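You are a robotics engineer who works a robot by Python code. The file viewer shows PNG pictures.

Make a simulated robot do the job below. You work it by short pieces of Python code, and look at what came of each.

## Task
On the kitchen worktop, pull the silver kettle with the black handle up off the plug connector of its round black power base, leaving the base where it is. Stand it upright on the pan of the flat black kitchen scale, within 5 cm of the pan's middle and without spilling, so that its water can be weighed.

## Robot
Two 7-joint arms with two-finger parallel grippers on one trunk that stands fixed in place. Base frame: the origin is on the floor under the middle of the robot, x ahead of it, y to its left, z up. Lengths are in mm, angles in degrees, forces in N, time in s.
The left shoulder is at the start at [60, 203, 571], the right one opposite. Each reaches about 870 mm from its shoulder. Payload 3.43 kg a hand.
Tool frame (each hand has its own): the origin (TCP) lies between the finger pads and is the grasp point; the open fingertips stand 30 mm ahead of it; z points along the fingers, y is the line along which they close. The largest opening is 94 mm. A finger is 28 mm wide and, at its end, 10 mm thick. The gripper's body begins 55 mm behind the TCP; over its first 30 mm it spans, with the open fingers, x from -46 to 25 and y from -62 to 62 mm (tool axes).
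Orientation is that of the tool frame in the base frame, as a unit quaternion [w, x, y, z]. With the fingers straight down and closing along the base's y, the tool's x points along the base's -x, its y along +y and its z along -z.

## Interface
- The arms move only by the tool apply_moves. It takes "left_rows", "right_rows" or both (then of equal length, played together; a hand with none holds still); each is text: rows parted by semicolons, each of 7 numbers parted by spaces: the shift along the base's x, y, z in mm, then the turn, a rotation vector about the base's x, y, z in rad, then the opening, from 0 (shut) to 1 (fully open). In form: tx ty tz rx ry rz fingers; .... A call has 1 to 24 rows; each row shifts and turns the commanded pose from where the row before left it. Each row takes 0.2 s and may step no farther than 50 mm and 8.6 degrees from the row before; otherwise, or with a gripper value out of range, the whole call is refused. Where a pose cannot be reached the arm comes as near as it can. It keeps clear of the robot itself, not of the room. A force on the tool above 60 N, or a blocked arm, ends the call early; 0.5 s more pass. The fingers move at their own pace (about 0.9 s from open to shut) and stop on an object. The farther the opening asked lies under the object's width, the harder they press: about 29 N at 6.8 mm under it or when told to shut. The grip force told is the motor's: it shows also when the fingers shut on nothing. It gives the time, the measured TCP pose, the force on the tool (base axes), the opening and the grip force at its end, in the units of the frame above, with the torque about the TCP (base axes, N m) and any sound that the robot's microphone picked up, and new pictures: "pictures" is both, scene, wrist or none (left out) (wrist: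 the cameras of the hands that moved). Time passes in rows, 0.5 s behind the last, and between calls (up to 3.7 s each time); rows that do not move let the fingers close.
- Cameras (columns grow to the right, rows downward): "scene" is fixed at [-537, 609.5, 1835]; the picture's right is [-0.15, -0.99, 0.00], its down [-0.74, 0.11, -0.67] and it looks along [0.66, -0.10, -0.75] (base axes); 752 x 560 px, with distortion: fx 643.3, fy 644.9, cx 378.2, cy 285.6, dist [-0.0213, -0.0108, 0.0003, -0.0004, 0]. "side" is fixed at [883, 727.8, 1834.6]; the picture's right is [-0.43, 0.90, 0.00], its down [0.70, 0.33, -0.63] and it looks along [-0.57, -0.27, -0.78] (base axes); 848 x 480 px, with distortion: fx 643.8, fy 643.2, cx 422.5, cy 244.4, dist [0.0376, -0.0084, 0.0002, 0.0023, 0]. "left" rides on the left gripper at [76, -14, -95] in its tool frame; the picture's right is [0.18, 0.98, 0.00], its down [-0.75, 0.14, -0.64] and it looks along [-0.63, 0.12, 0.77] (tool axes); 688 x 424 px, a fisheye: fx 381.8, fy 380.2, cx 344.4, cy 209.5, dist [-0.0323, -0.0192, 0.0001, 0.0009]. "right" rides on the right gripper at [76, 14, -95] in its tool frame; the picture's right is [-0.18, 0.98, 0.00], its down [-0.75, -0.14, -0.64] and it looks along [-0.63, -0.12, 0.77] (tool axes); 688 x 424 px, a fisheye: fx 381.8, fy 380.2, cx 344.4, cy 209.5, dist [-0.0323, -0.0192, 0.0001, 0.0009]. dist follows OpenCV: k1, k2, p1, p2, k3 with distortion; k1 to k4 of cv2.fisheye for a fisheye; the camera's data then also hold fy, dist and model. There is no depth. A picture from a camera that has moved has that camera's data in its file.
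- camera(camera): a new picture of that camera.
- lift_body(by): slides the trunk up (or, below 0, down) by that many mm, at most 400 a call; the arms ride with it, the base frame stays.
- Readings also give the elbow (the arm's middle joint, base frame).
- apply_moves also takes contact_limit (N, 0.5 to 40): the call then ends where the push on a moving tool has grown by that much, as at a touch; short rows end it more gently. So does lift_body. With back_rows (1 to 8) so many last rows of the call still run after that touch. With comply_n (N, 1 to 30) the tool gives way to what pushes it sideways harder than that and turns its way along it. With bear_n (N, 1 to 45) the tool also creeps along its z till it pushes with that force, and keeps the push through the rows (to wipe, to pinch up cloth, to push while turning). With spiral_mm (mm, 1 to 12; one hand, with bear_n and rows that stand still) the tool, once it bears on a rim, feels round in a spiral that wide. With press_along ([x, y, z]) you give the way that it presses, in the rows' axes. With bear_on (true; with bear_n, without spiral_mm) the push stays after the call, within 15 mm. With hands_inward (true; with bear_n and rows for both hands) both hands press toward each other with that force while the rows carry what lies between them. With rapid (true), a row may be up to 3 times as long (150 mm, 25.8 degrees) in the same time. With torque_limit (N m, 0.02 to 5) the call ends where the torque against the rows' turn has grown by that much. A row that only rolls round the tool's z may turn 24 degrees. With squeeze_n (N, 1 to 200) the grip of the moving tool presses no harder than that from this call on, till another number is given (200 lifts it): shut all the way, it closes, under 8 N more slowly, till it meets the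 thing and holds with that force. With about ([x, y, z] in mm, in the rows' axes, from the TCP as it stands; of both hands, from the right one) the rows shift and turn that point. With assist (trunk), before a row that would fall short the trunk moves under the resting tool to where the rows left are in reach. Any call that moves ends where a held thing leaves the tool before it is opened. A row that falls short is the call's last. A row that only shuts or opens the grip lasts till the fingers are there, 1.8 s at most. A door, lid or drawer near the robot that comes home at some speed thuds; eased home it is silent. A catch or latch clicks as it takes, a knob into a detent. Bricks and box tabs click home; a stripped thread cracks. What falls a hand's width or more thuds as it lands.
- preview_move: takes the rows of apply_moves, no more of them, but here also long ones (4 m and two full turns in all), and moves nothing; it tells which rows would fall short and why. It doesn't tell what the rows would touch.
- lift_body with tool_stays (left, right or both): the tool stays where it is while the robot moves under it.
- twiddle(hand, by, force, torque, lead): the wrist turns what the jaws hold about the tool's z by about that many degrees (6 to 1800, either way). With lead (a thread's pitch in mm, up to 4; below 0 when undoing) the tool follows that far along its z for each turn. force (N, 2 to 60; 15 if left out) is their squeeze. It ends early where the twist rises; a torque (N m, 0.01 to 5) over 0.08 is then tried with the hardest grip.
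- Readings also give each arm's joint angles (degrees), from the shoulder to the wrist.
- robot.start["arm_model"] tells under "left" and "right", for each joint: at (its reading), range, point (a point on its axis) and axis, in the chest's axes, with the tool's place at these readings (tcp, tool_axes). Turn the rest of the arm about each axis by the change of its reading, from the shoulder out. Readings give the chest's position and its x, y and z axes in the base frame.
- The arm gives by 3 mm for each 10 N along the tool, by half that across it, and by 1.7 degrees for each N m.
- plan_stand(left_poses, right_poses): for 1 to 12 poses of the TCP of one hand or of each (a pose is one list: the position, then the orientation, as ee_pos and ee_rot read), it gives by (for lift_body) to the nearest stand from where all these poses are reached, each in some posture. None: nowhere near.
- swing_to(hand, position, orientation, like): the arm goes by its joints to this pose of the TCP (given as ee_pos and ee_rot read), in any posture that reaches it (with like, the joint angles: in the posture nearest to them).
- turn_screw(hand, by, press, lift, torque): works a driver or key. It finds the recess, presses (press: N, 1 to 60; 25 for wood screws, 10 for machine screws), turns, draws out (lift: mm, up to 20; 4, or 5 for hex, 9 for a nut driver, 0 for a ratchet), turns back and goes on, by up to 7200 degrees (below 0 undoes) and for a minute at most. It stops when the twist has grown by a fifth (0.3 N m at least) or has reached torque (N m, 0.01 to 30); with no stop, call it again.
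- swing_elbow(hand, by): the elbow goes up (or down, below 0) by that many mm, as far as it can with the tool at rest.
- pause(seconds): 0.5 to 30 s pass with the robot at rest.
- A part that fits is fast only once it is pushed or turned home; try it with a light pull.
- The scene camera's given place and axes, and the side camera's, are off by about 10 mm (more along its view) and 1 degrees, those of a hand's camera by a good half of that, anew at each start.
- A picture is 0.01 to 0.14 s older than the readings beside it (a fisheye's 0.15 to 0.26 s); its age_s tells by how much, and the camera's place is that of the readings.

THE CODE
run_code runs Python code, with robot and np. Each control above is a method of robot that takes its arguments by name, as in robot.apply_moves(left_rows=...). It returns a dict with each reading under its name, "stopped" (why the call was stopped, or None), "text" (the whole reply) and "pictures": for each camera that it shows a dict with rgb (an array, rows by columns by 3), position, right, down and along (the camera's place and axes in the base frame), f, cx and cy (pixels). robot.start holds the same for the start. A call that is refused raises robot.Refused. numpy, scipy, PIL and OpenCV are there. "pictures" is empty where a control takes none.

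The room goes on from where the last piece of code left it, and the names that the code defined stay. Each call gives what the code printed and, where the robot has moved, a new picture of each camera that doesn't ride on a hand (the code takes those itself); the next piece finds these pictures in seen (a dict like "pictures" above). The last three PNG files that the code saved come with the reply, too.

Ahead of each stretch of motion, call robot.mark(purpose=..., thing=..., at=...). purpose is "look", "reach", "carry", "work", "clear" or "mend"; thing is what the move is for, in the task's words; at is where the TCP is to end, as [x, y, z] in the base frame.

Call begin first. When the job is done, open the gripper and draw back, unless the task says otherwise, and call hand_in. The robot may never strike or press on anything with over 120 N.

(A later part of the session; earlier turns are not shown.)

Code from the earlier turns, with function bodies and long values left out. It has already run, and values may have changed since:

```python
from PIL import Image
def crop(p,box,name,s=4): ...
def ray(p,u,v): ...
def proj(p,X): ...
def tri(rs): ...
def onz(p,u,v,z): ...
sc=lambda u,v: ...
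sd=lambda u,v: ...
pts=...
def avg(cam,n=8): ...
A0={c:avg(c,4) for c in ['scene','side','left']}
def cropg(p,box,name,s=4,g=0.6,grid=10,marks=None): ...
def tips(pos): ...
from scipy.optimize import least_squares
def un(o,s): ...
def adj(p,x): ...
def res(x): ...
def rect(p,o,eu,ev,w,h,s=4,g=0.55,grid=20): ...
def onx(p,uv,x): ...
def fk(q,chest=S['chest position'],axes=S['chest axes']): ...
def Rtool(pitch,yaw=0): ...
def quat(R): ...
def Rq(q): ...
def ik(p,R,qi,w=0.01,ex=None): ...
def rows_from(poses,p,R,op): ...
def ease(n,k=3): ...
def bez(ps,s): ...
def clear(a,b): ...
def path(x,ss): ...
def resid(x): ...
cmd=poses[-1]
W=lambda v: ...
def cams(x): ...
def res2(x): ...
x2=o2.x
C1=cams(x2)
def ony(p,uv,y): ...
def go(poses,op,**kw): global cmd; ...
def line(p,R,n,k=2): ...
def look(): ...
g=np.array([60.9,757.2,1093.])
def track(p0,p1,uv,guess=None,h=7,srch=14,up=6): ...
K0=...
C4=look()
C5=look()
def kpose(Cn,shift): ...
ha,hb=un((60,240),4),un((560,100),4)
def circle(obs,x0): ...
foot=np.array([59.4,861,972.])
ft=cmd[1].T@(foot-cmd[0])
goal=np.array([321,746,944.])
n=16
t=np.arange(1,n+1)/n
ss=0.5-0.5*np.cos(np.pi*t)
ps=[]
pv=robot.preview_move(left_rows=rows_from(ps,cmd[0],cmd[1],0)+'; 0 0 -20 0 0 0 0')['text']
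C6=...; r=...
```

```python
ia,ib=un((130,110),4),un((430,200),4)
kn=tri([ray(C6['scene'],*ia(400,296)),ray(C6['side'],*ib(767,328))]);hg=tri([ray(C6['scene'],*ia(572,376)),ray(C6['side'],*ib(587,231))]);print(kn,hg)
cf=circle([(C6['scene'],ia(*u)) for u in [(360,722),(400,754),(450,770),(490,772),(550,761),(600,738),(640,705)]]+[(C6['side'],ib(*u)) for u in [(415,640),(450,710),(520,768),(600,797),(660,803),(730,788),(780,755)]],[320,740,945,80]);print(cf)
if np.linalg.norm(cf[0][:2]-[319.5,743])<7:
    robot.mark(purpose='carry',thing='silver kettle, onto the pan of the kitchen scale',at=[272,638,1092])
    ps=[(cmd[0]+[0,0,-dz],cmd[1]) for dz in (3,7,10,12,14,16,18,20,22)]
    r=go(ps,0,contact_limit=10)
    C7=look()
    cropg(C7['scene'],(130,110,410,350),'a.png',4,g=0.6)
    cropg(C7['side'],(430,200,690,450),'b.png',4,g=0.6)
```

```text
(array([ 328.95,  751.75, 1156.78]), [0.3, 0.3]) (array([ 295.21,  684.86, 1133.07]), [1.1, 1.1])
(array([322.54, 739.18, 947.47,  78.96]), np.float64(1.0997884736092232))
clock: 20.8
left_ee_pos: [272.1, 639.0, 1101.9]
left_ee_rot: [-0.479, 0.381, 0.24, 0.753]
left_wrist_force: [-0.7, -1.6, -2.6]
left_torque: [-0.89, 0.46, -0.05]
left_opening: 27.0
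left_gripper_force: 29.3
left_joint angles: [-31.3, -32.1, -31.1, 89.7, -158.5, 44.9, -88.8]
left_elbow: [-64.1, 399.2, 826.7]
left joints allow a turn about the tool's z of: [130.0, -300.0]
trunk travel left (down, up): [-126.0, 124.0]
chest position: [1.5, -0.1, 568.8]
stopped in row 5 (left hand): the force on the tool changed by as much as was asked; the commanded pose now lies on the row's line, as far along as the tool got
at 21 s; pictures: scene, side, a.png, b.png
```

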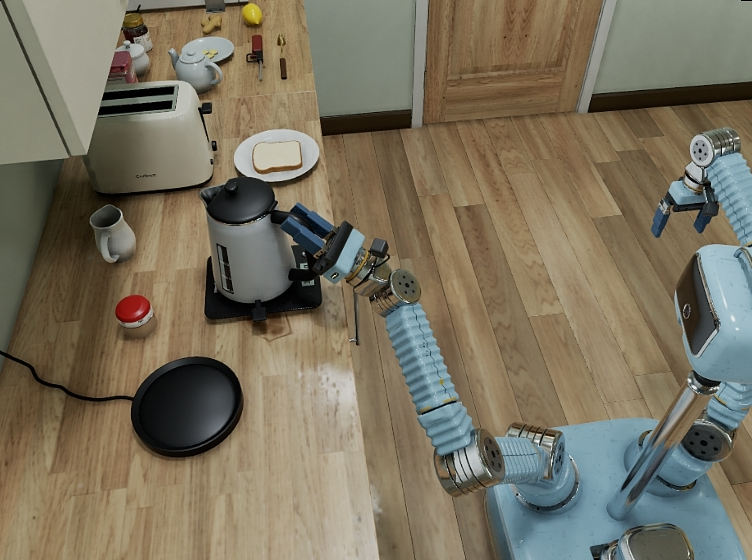

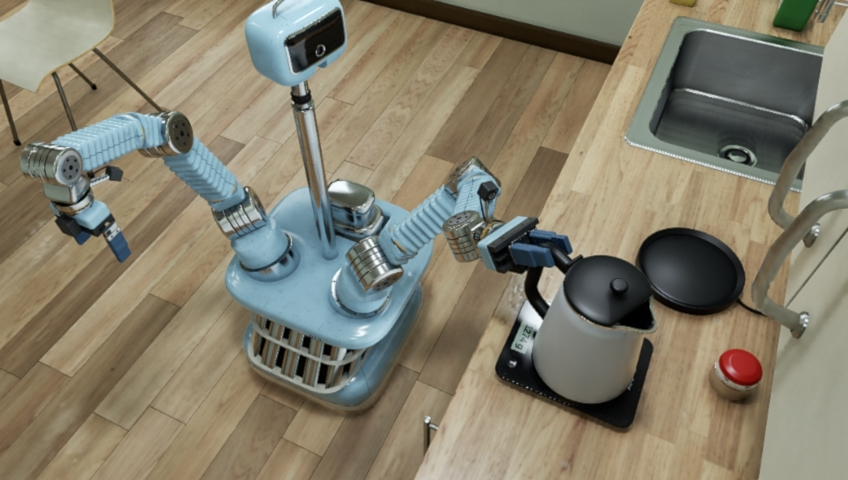

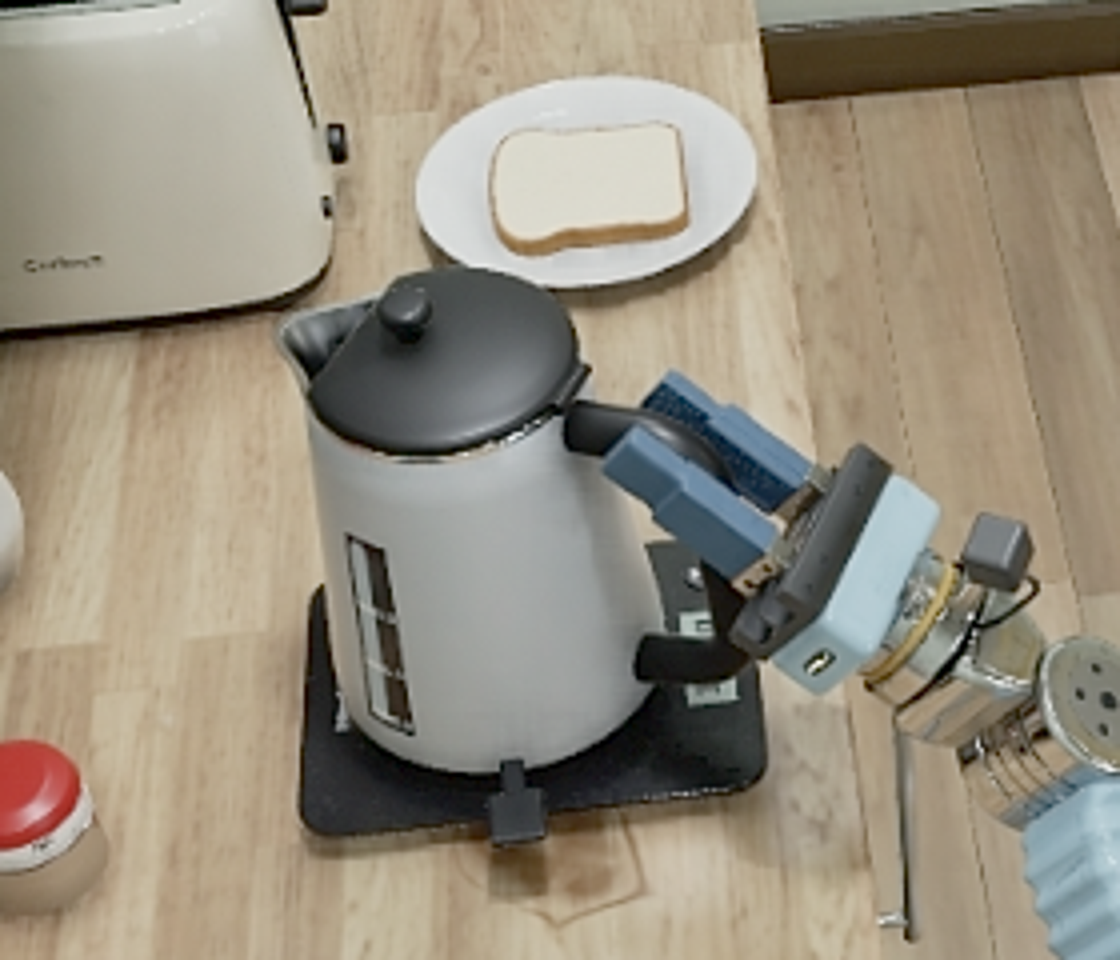

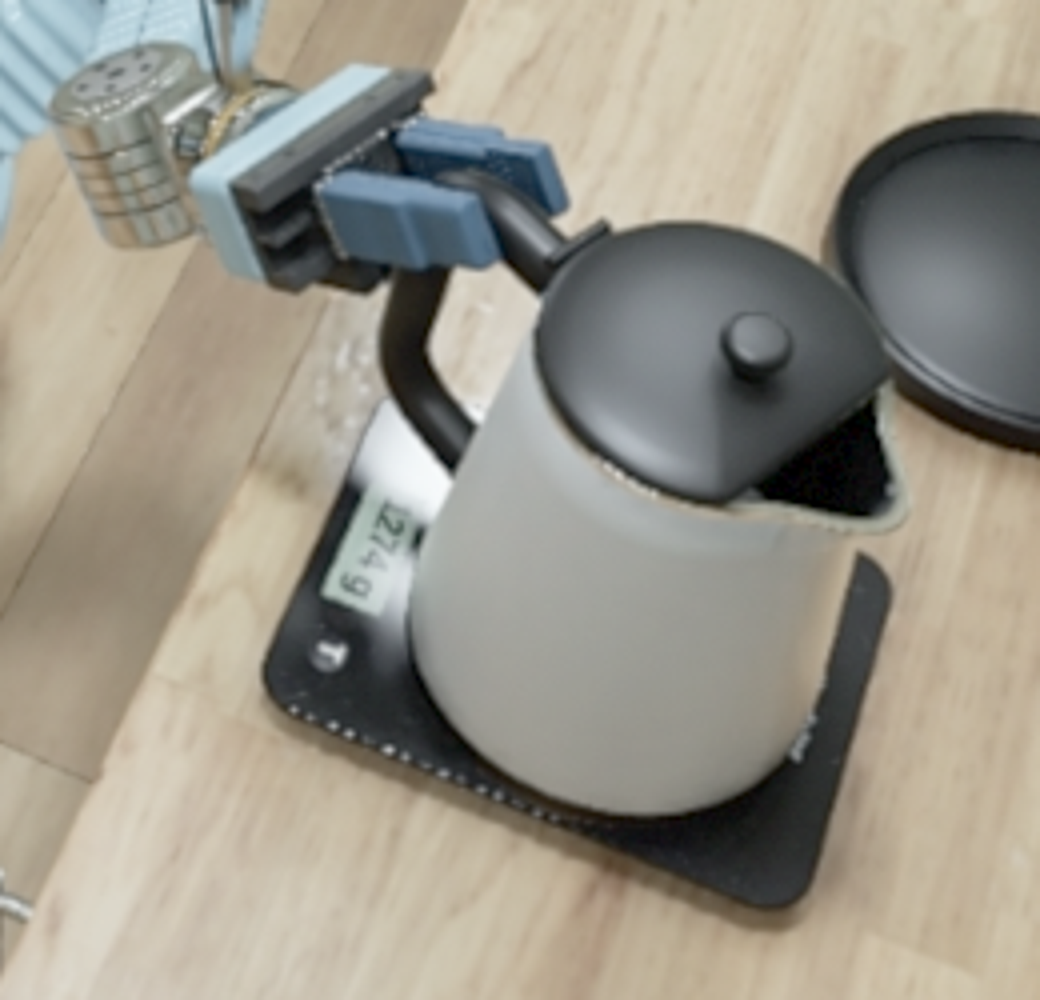

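```python
cmd=(np.array(r['left_ee_pos']),cmd[1]);p=cmd[0];Rn=Rtool(35,-25)
back=np.array([-np.sin(np.radians(25)),-np.cos(np.radians(25)),0])
ps=[(p,Rn),(p,Rn)]+[(p+back*120*s+np.array([0,0,25])*s*s,Rn) for s in ease(8,3)]
op=[0,.6]+list(np.linspace(.65,1,8))
pv=robot.preview_move(left_rows=rows_from(ps,cmd[0],cmd[1],op))['text'];print(pv)
if 'every row' in pv:
    robot.mark(purpose='clear',thing='silver kettle on the kitchen scale',at=[float(v) for v in np.round(ps[-1][0])])
    r=go(ps,op)
    C8=look()
    cropg(C8['scene'],(130,110,410,350),'a.png',4,g=0.6)
    cropg(C8['side'],(430,200,690,450),'b.png',4,g=0.6)
    cropg(C8['left'],(0,0,688,424),'l.png',2,g=0.8)
```

```text
every row is in reach
clock: 23.3
left_ee_pos: [222.2, 526.1, 1123.7]
left_ee_rot: [-0.477, 0.391, 0.25, 0.746]
left_wrist_force: [0.3, 0.4, 0.0]
left_torque: [-0.01, -0.02, 0.01]
left_opening: 93.8
left_gripper_force: 0.1
left_joint angles: [-19.3, -37.8, -6.3, 100.5, -140.9, 55.7, -104.6]
left_elbow: [-110.0, 364.2, 827.1]
left joints allow a turn about the tool's z of: [150.0, -320.0]
trunk travel left (down, up): [-126.0, 124.0]
chest position: [-0.0, 1.8, 570.3]
at 23 s; pictures: scene, side, a.png, b.png, l.png
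```

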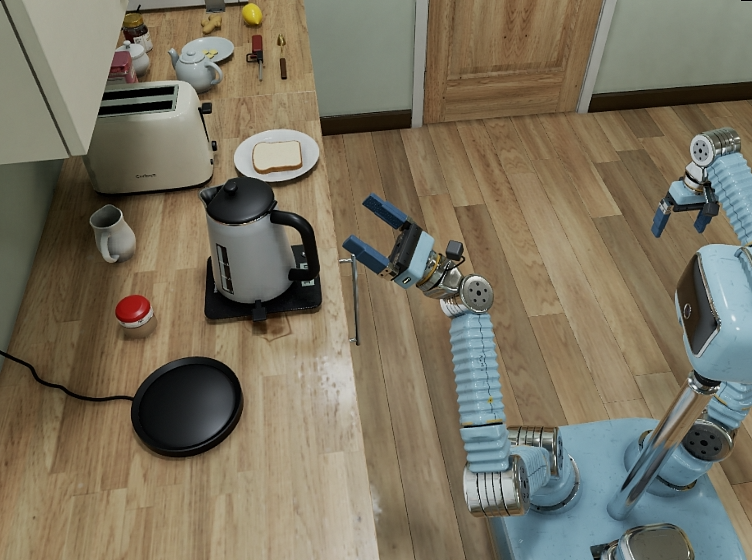

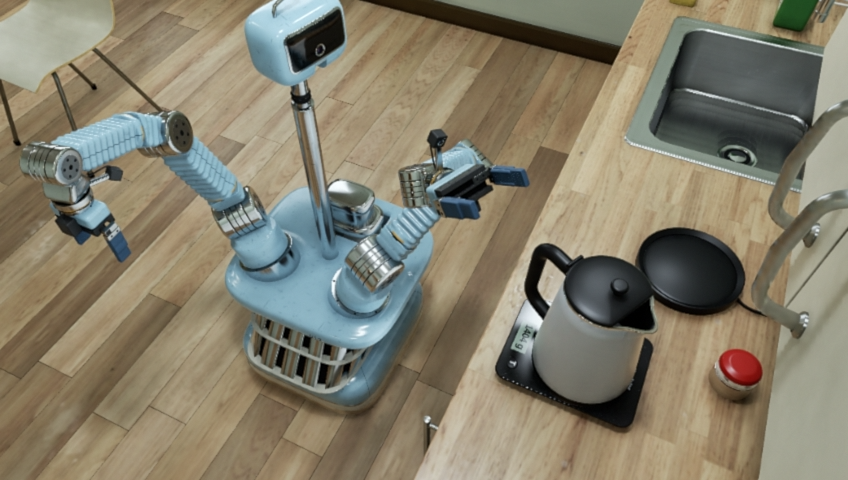

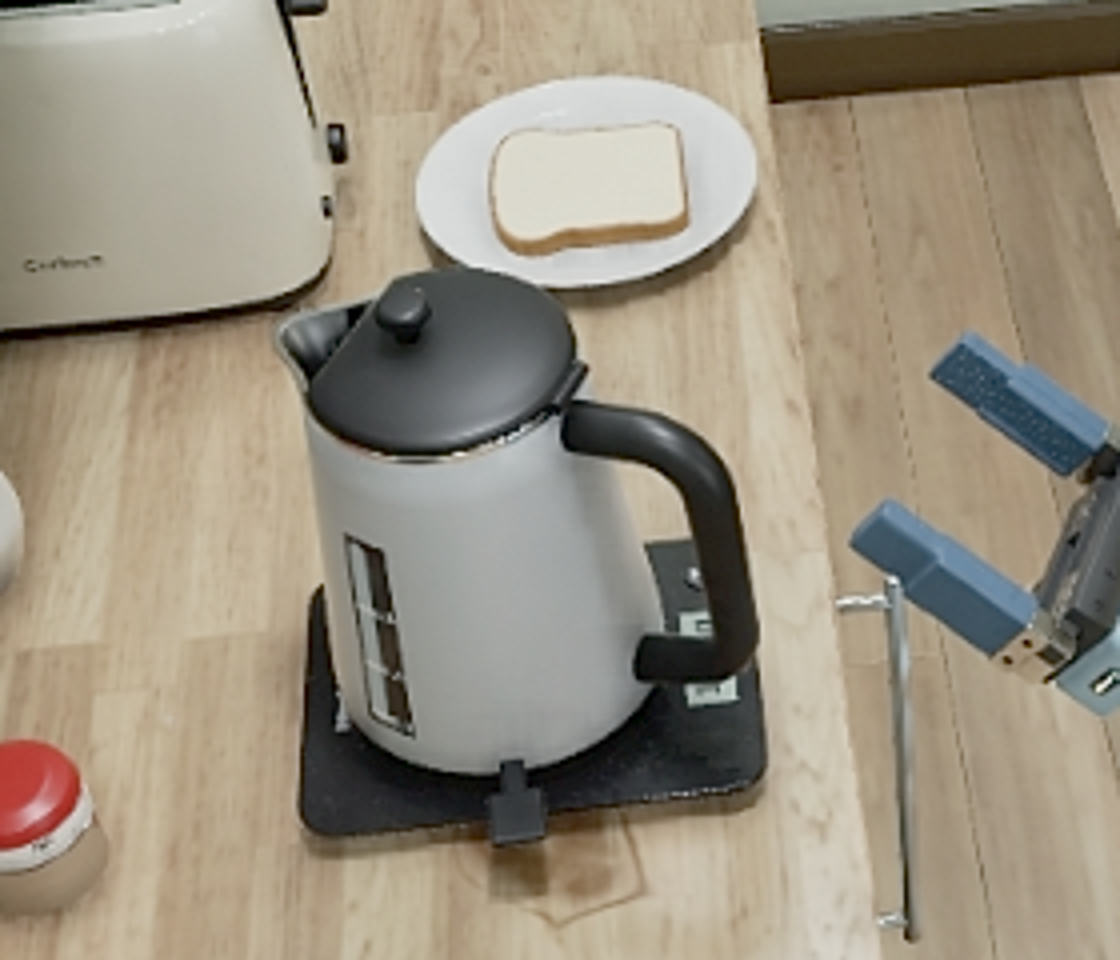

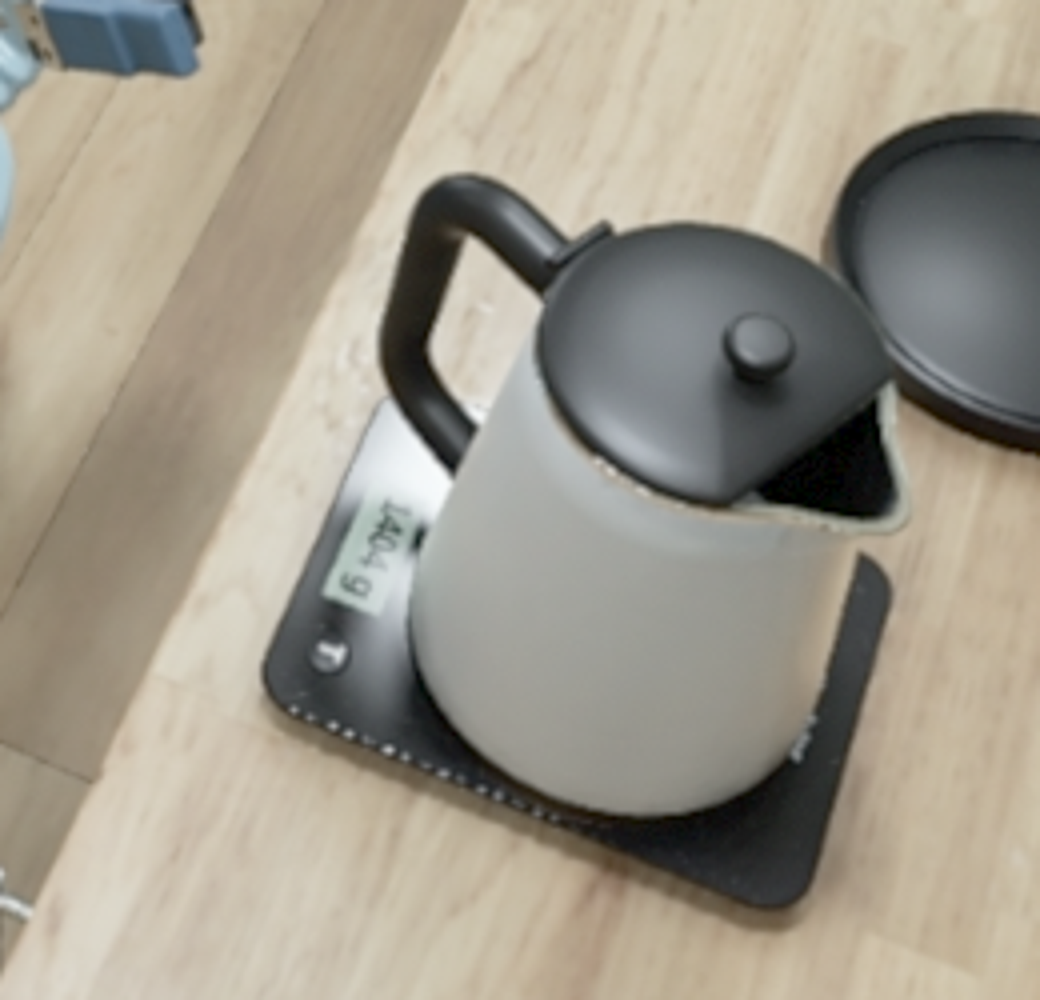

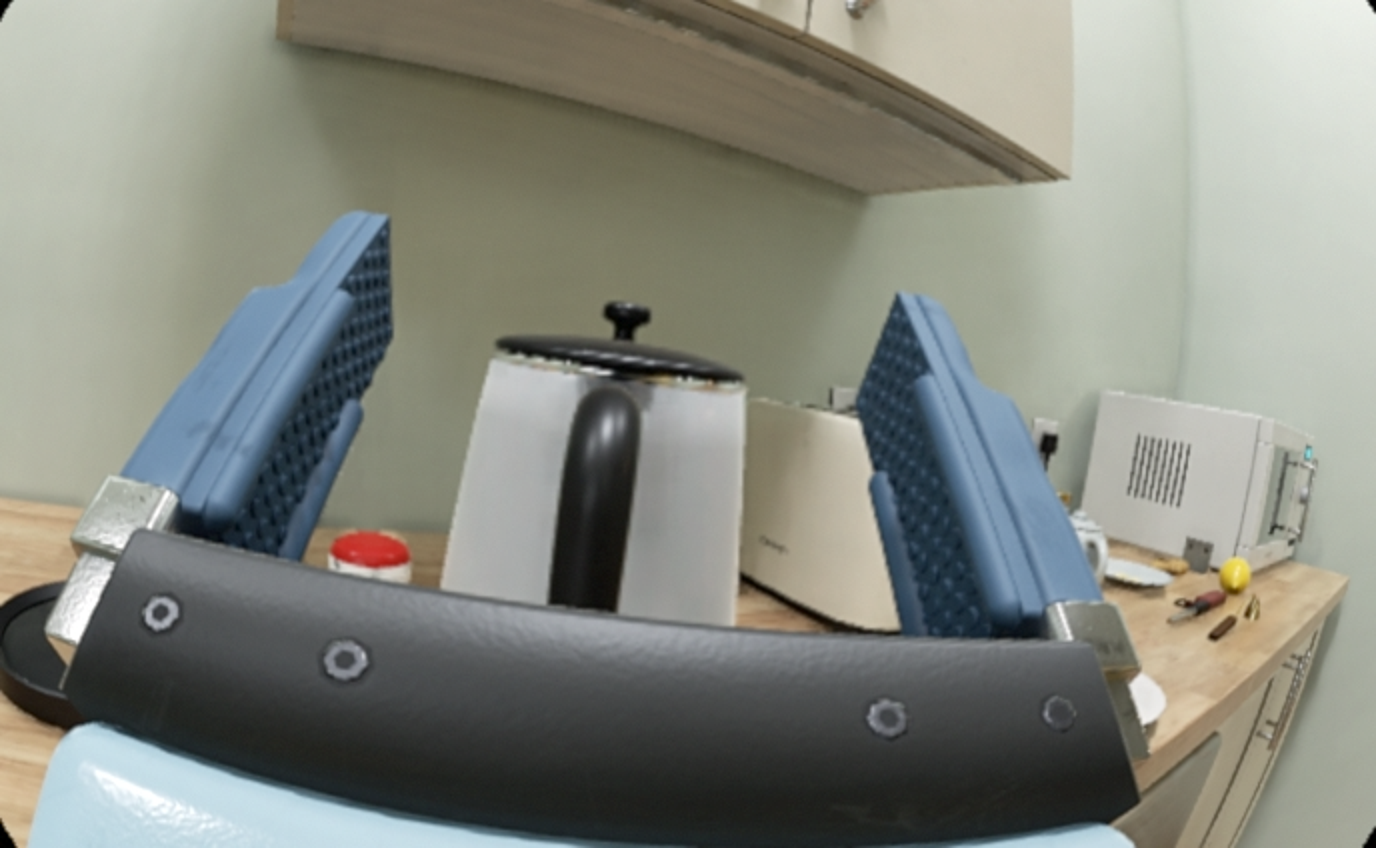

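```python
cf=circle([(C8['scene'],ia(*u)) for u in [(360,726),(400,758),(450,774),(490,775),(550,763),(600,740),(640,707)]]+[(C8['side'],ib(*u)) for u in [(415,650),(450,722),(520,781),(600,811),(660,817),(730,800),(780,765)]],[320,740,945,80]);print(cf,'offset',np.linalg.norm(cf[0][:2]-[319.5,729]))
for nm,c,uv in [('base','scene',(150,447)),('base','side',(700,313)),('scale','side',(512,363)),('scale','side',(628,426)),('jar','side',(740,366)),('jug','scene',(110,235))]: print(nm,track(A0[c],C8[c],uv,h=5,srch=4)[0]-uv)
```

```text
(array([325.13, 740.73, 941.73,  78.51]), np.float64(1.066124131185262)) offset 13.009932451204559
base [-0.5  -0.17]
base [0. 0.]
scale [0.   0.17]
scale [ 0.   -0.17]
jar [-0.17  0.  ]
jug [0.   0.17]
at 23 s; pictures: none, as the robot has not moved
```

Request:
hand_in()

```text
Handed in.
```

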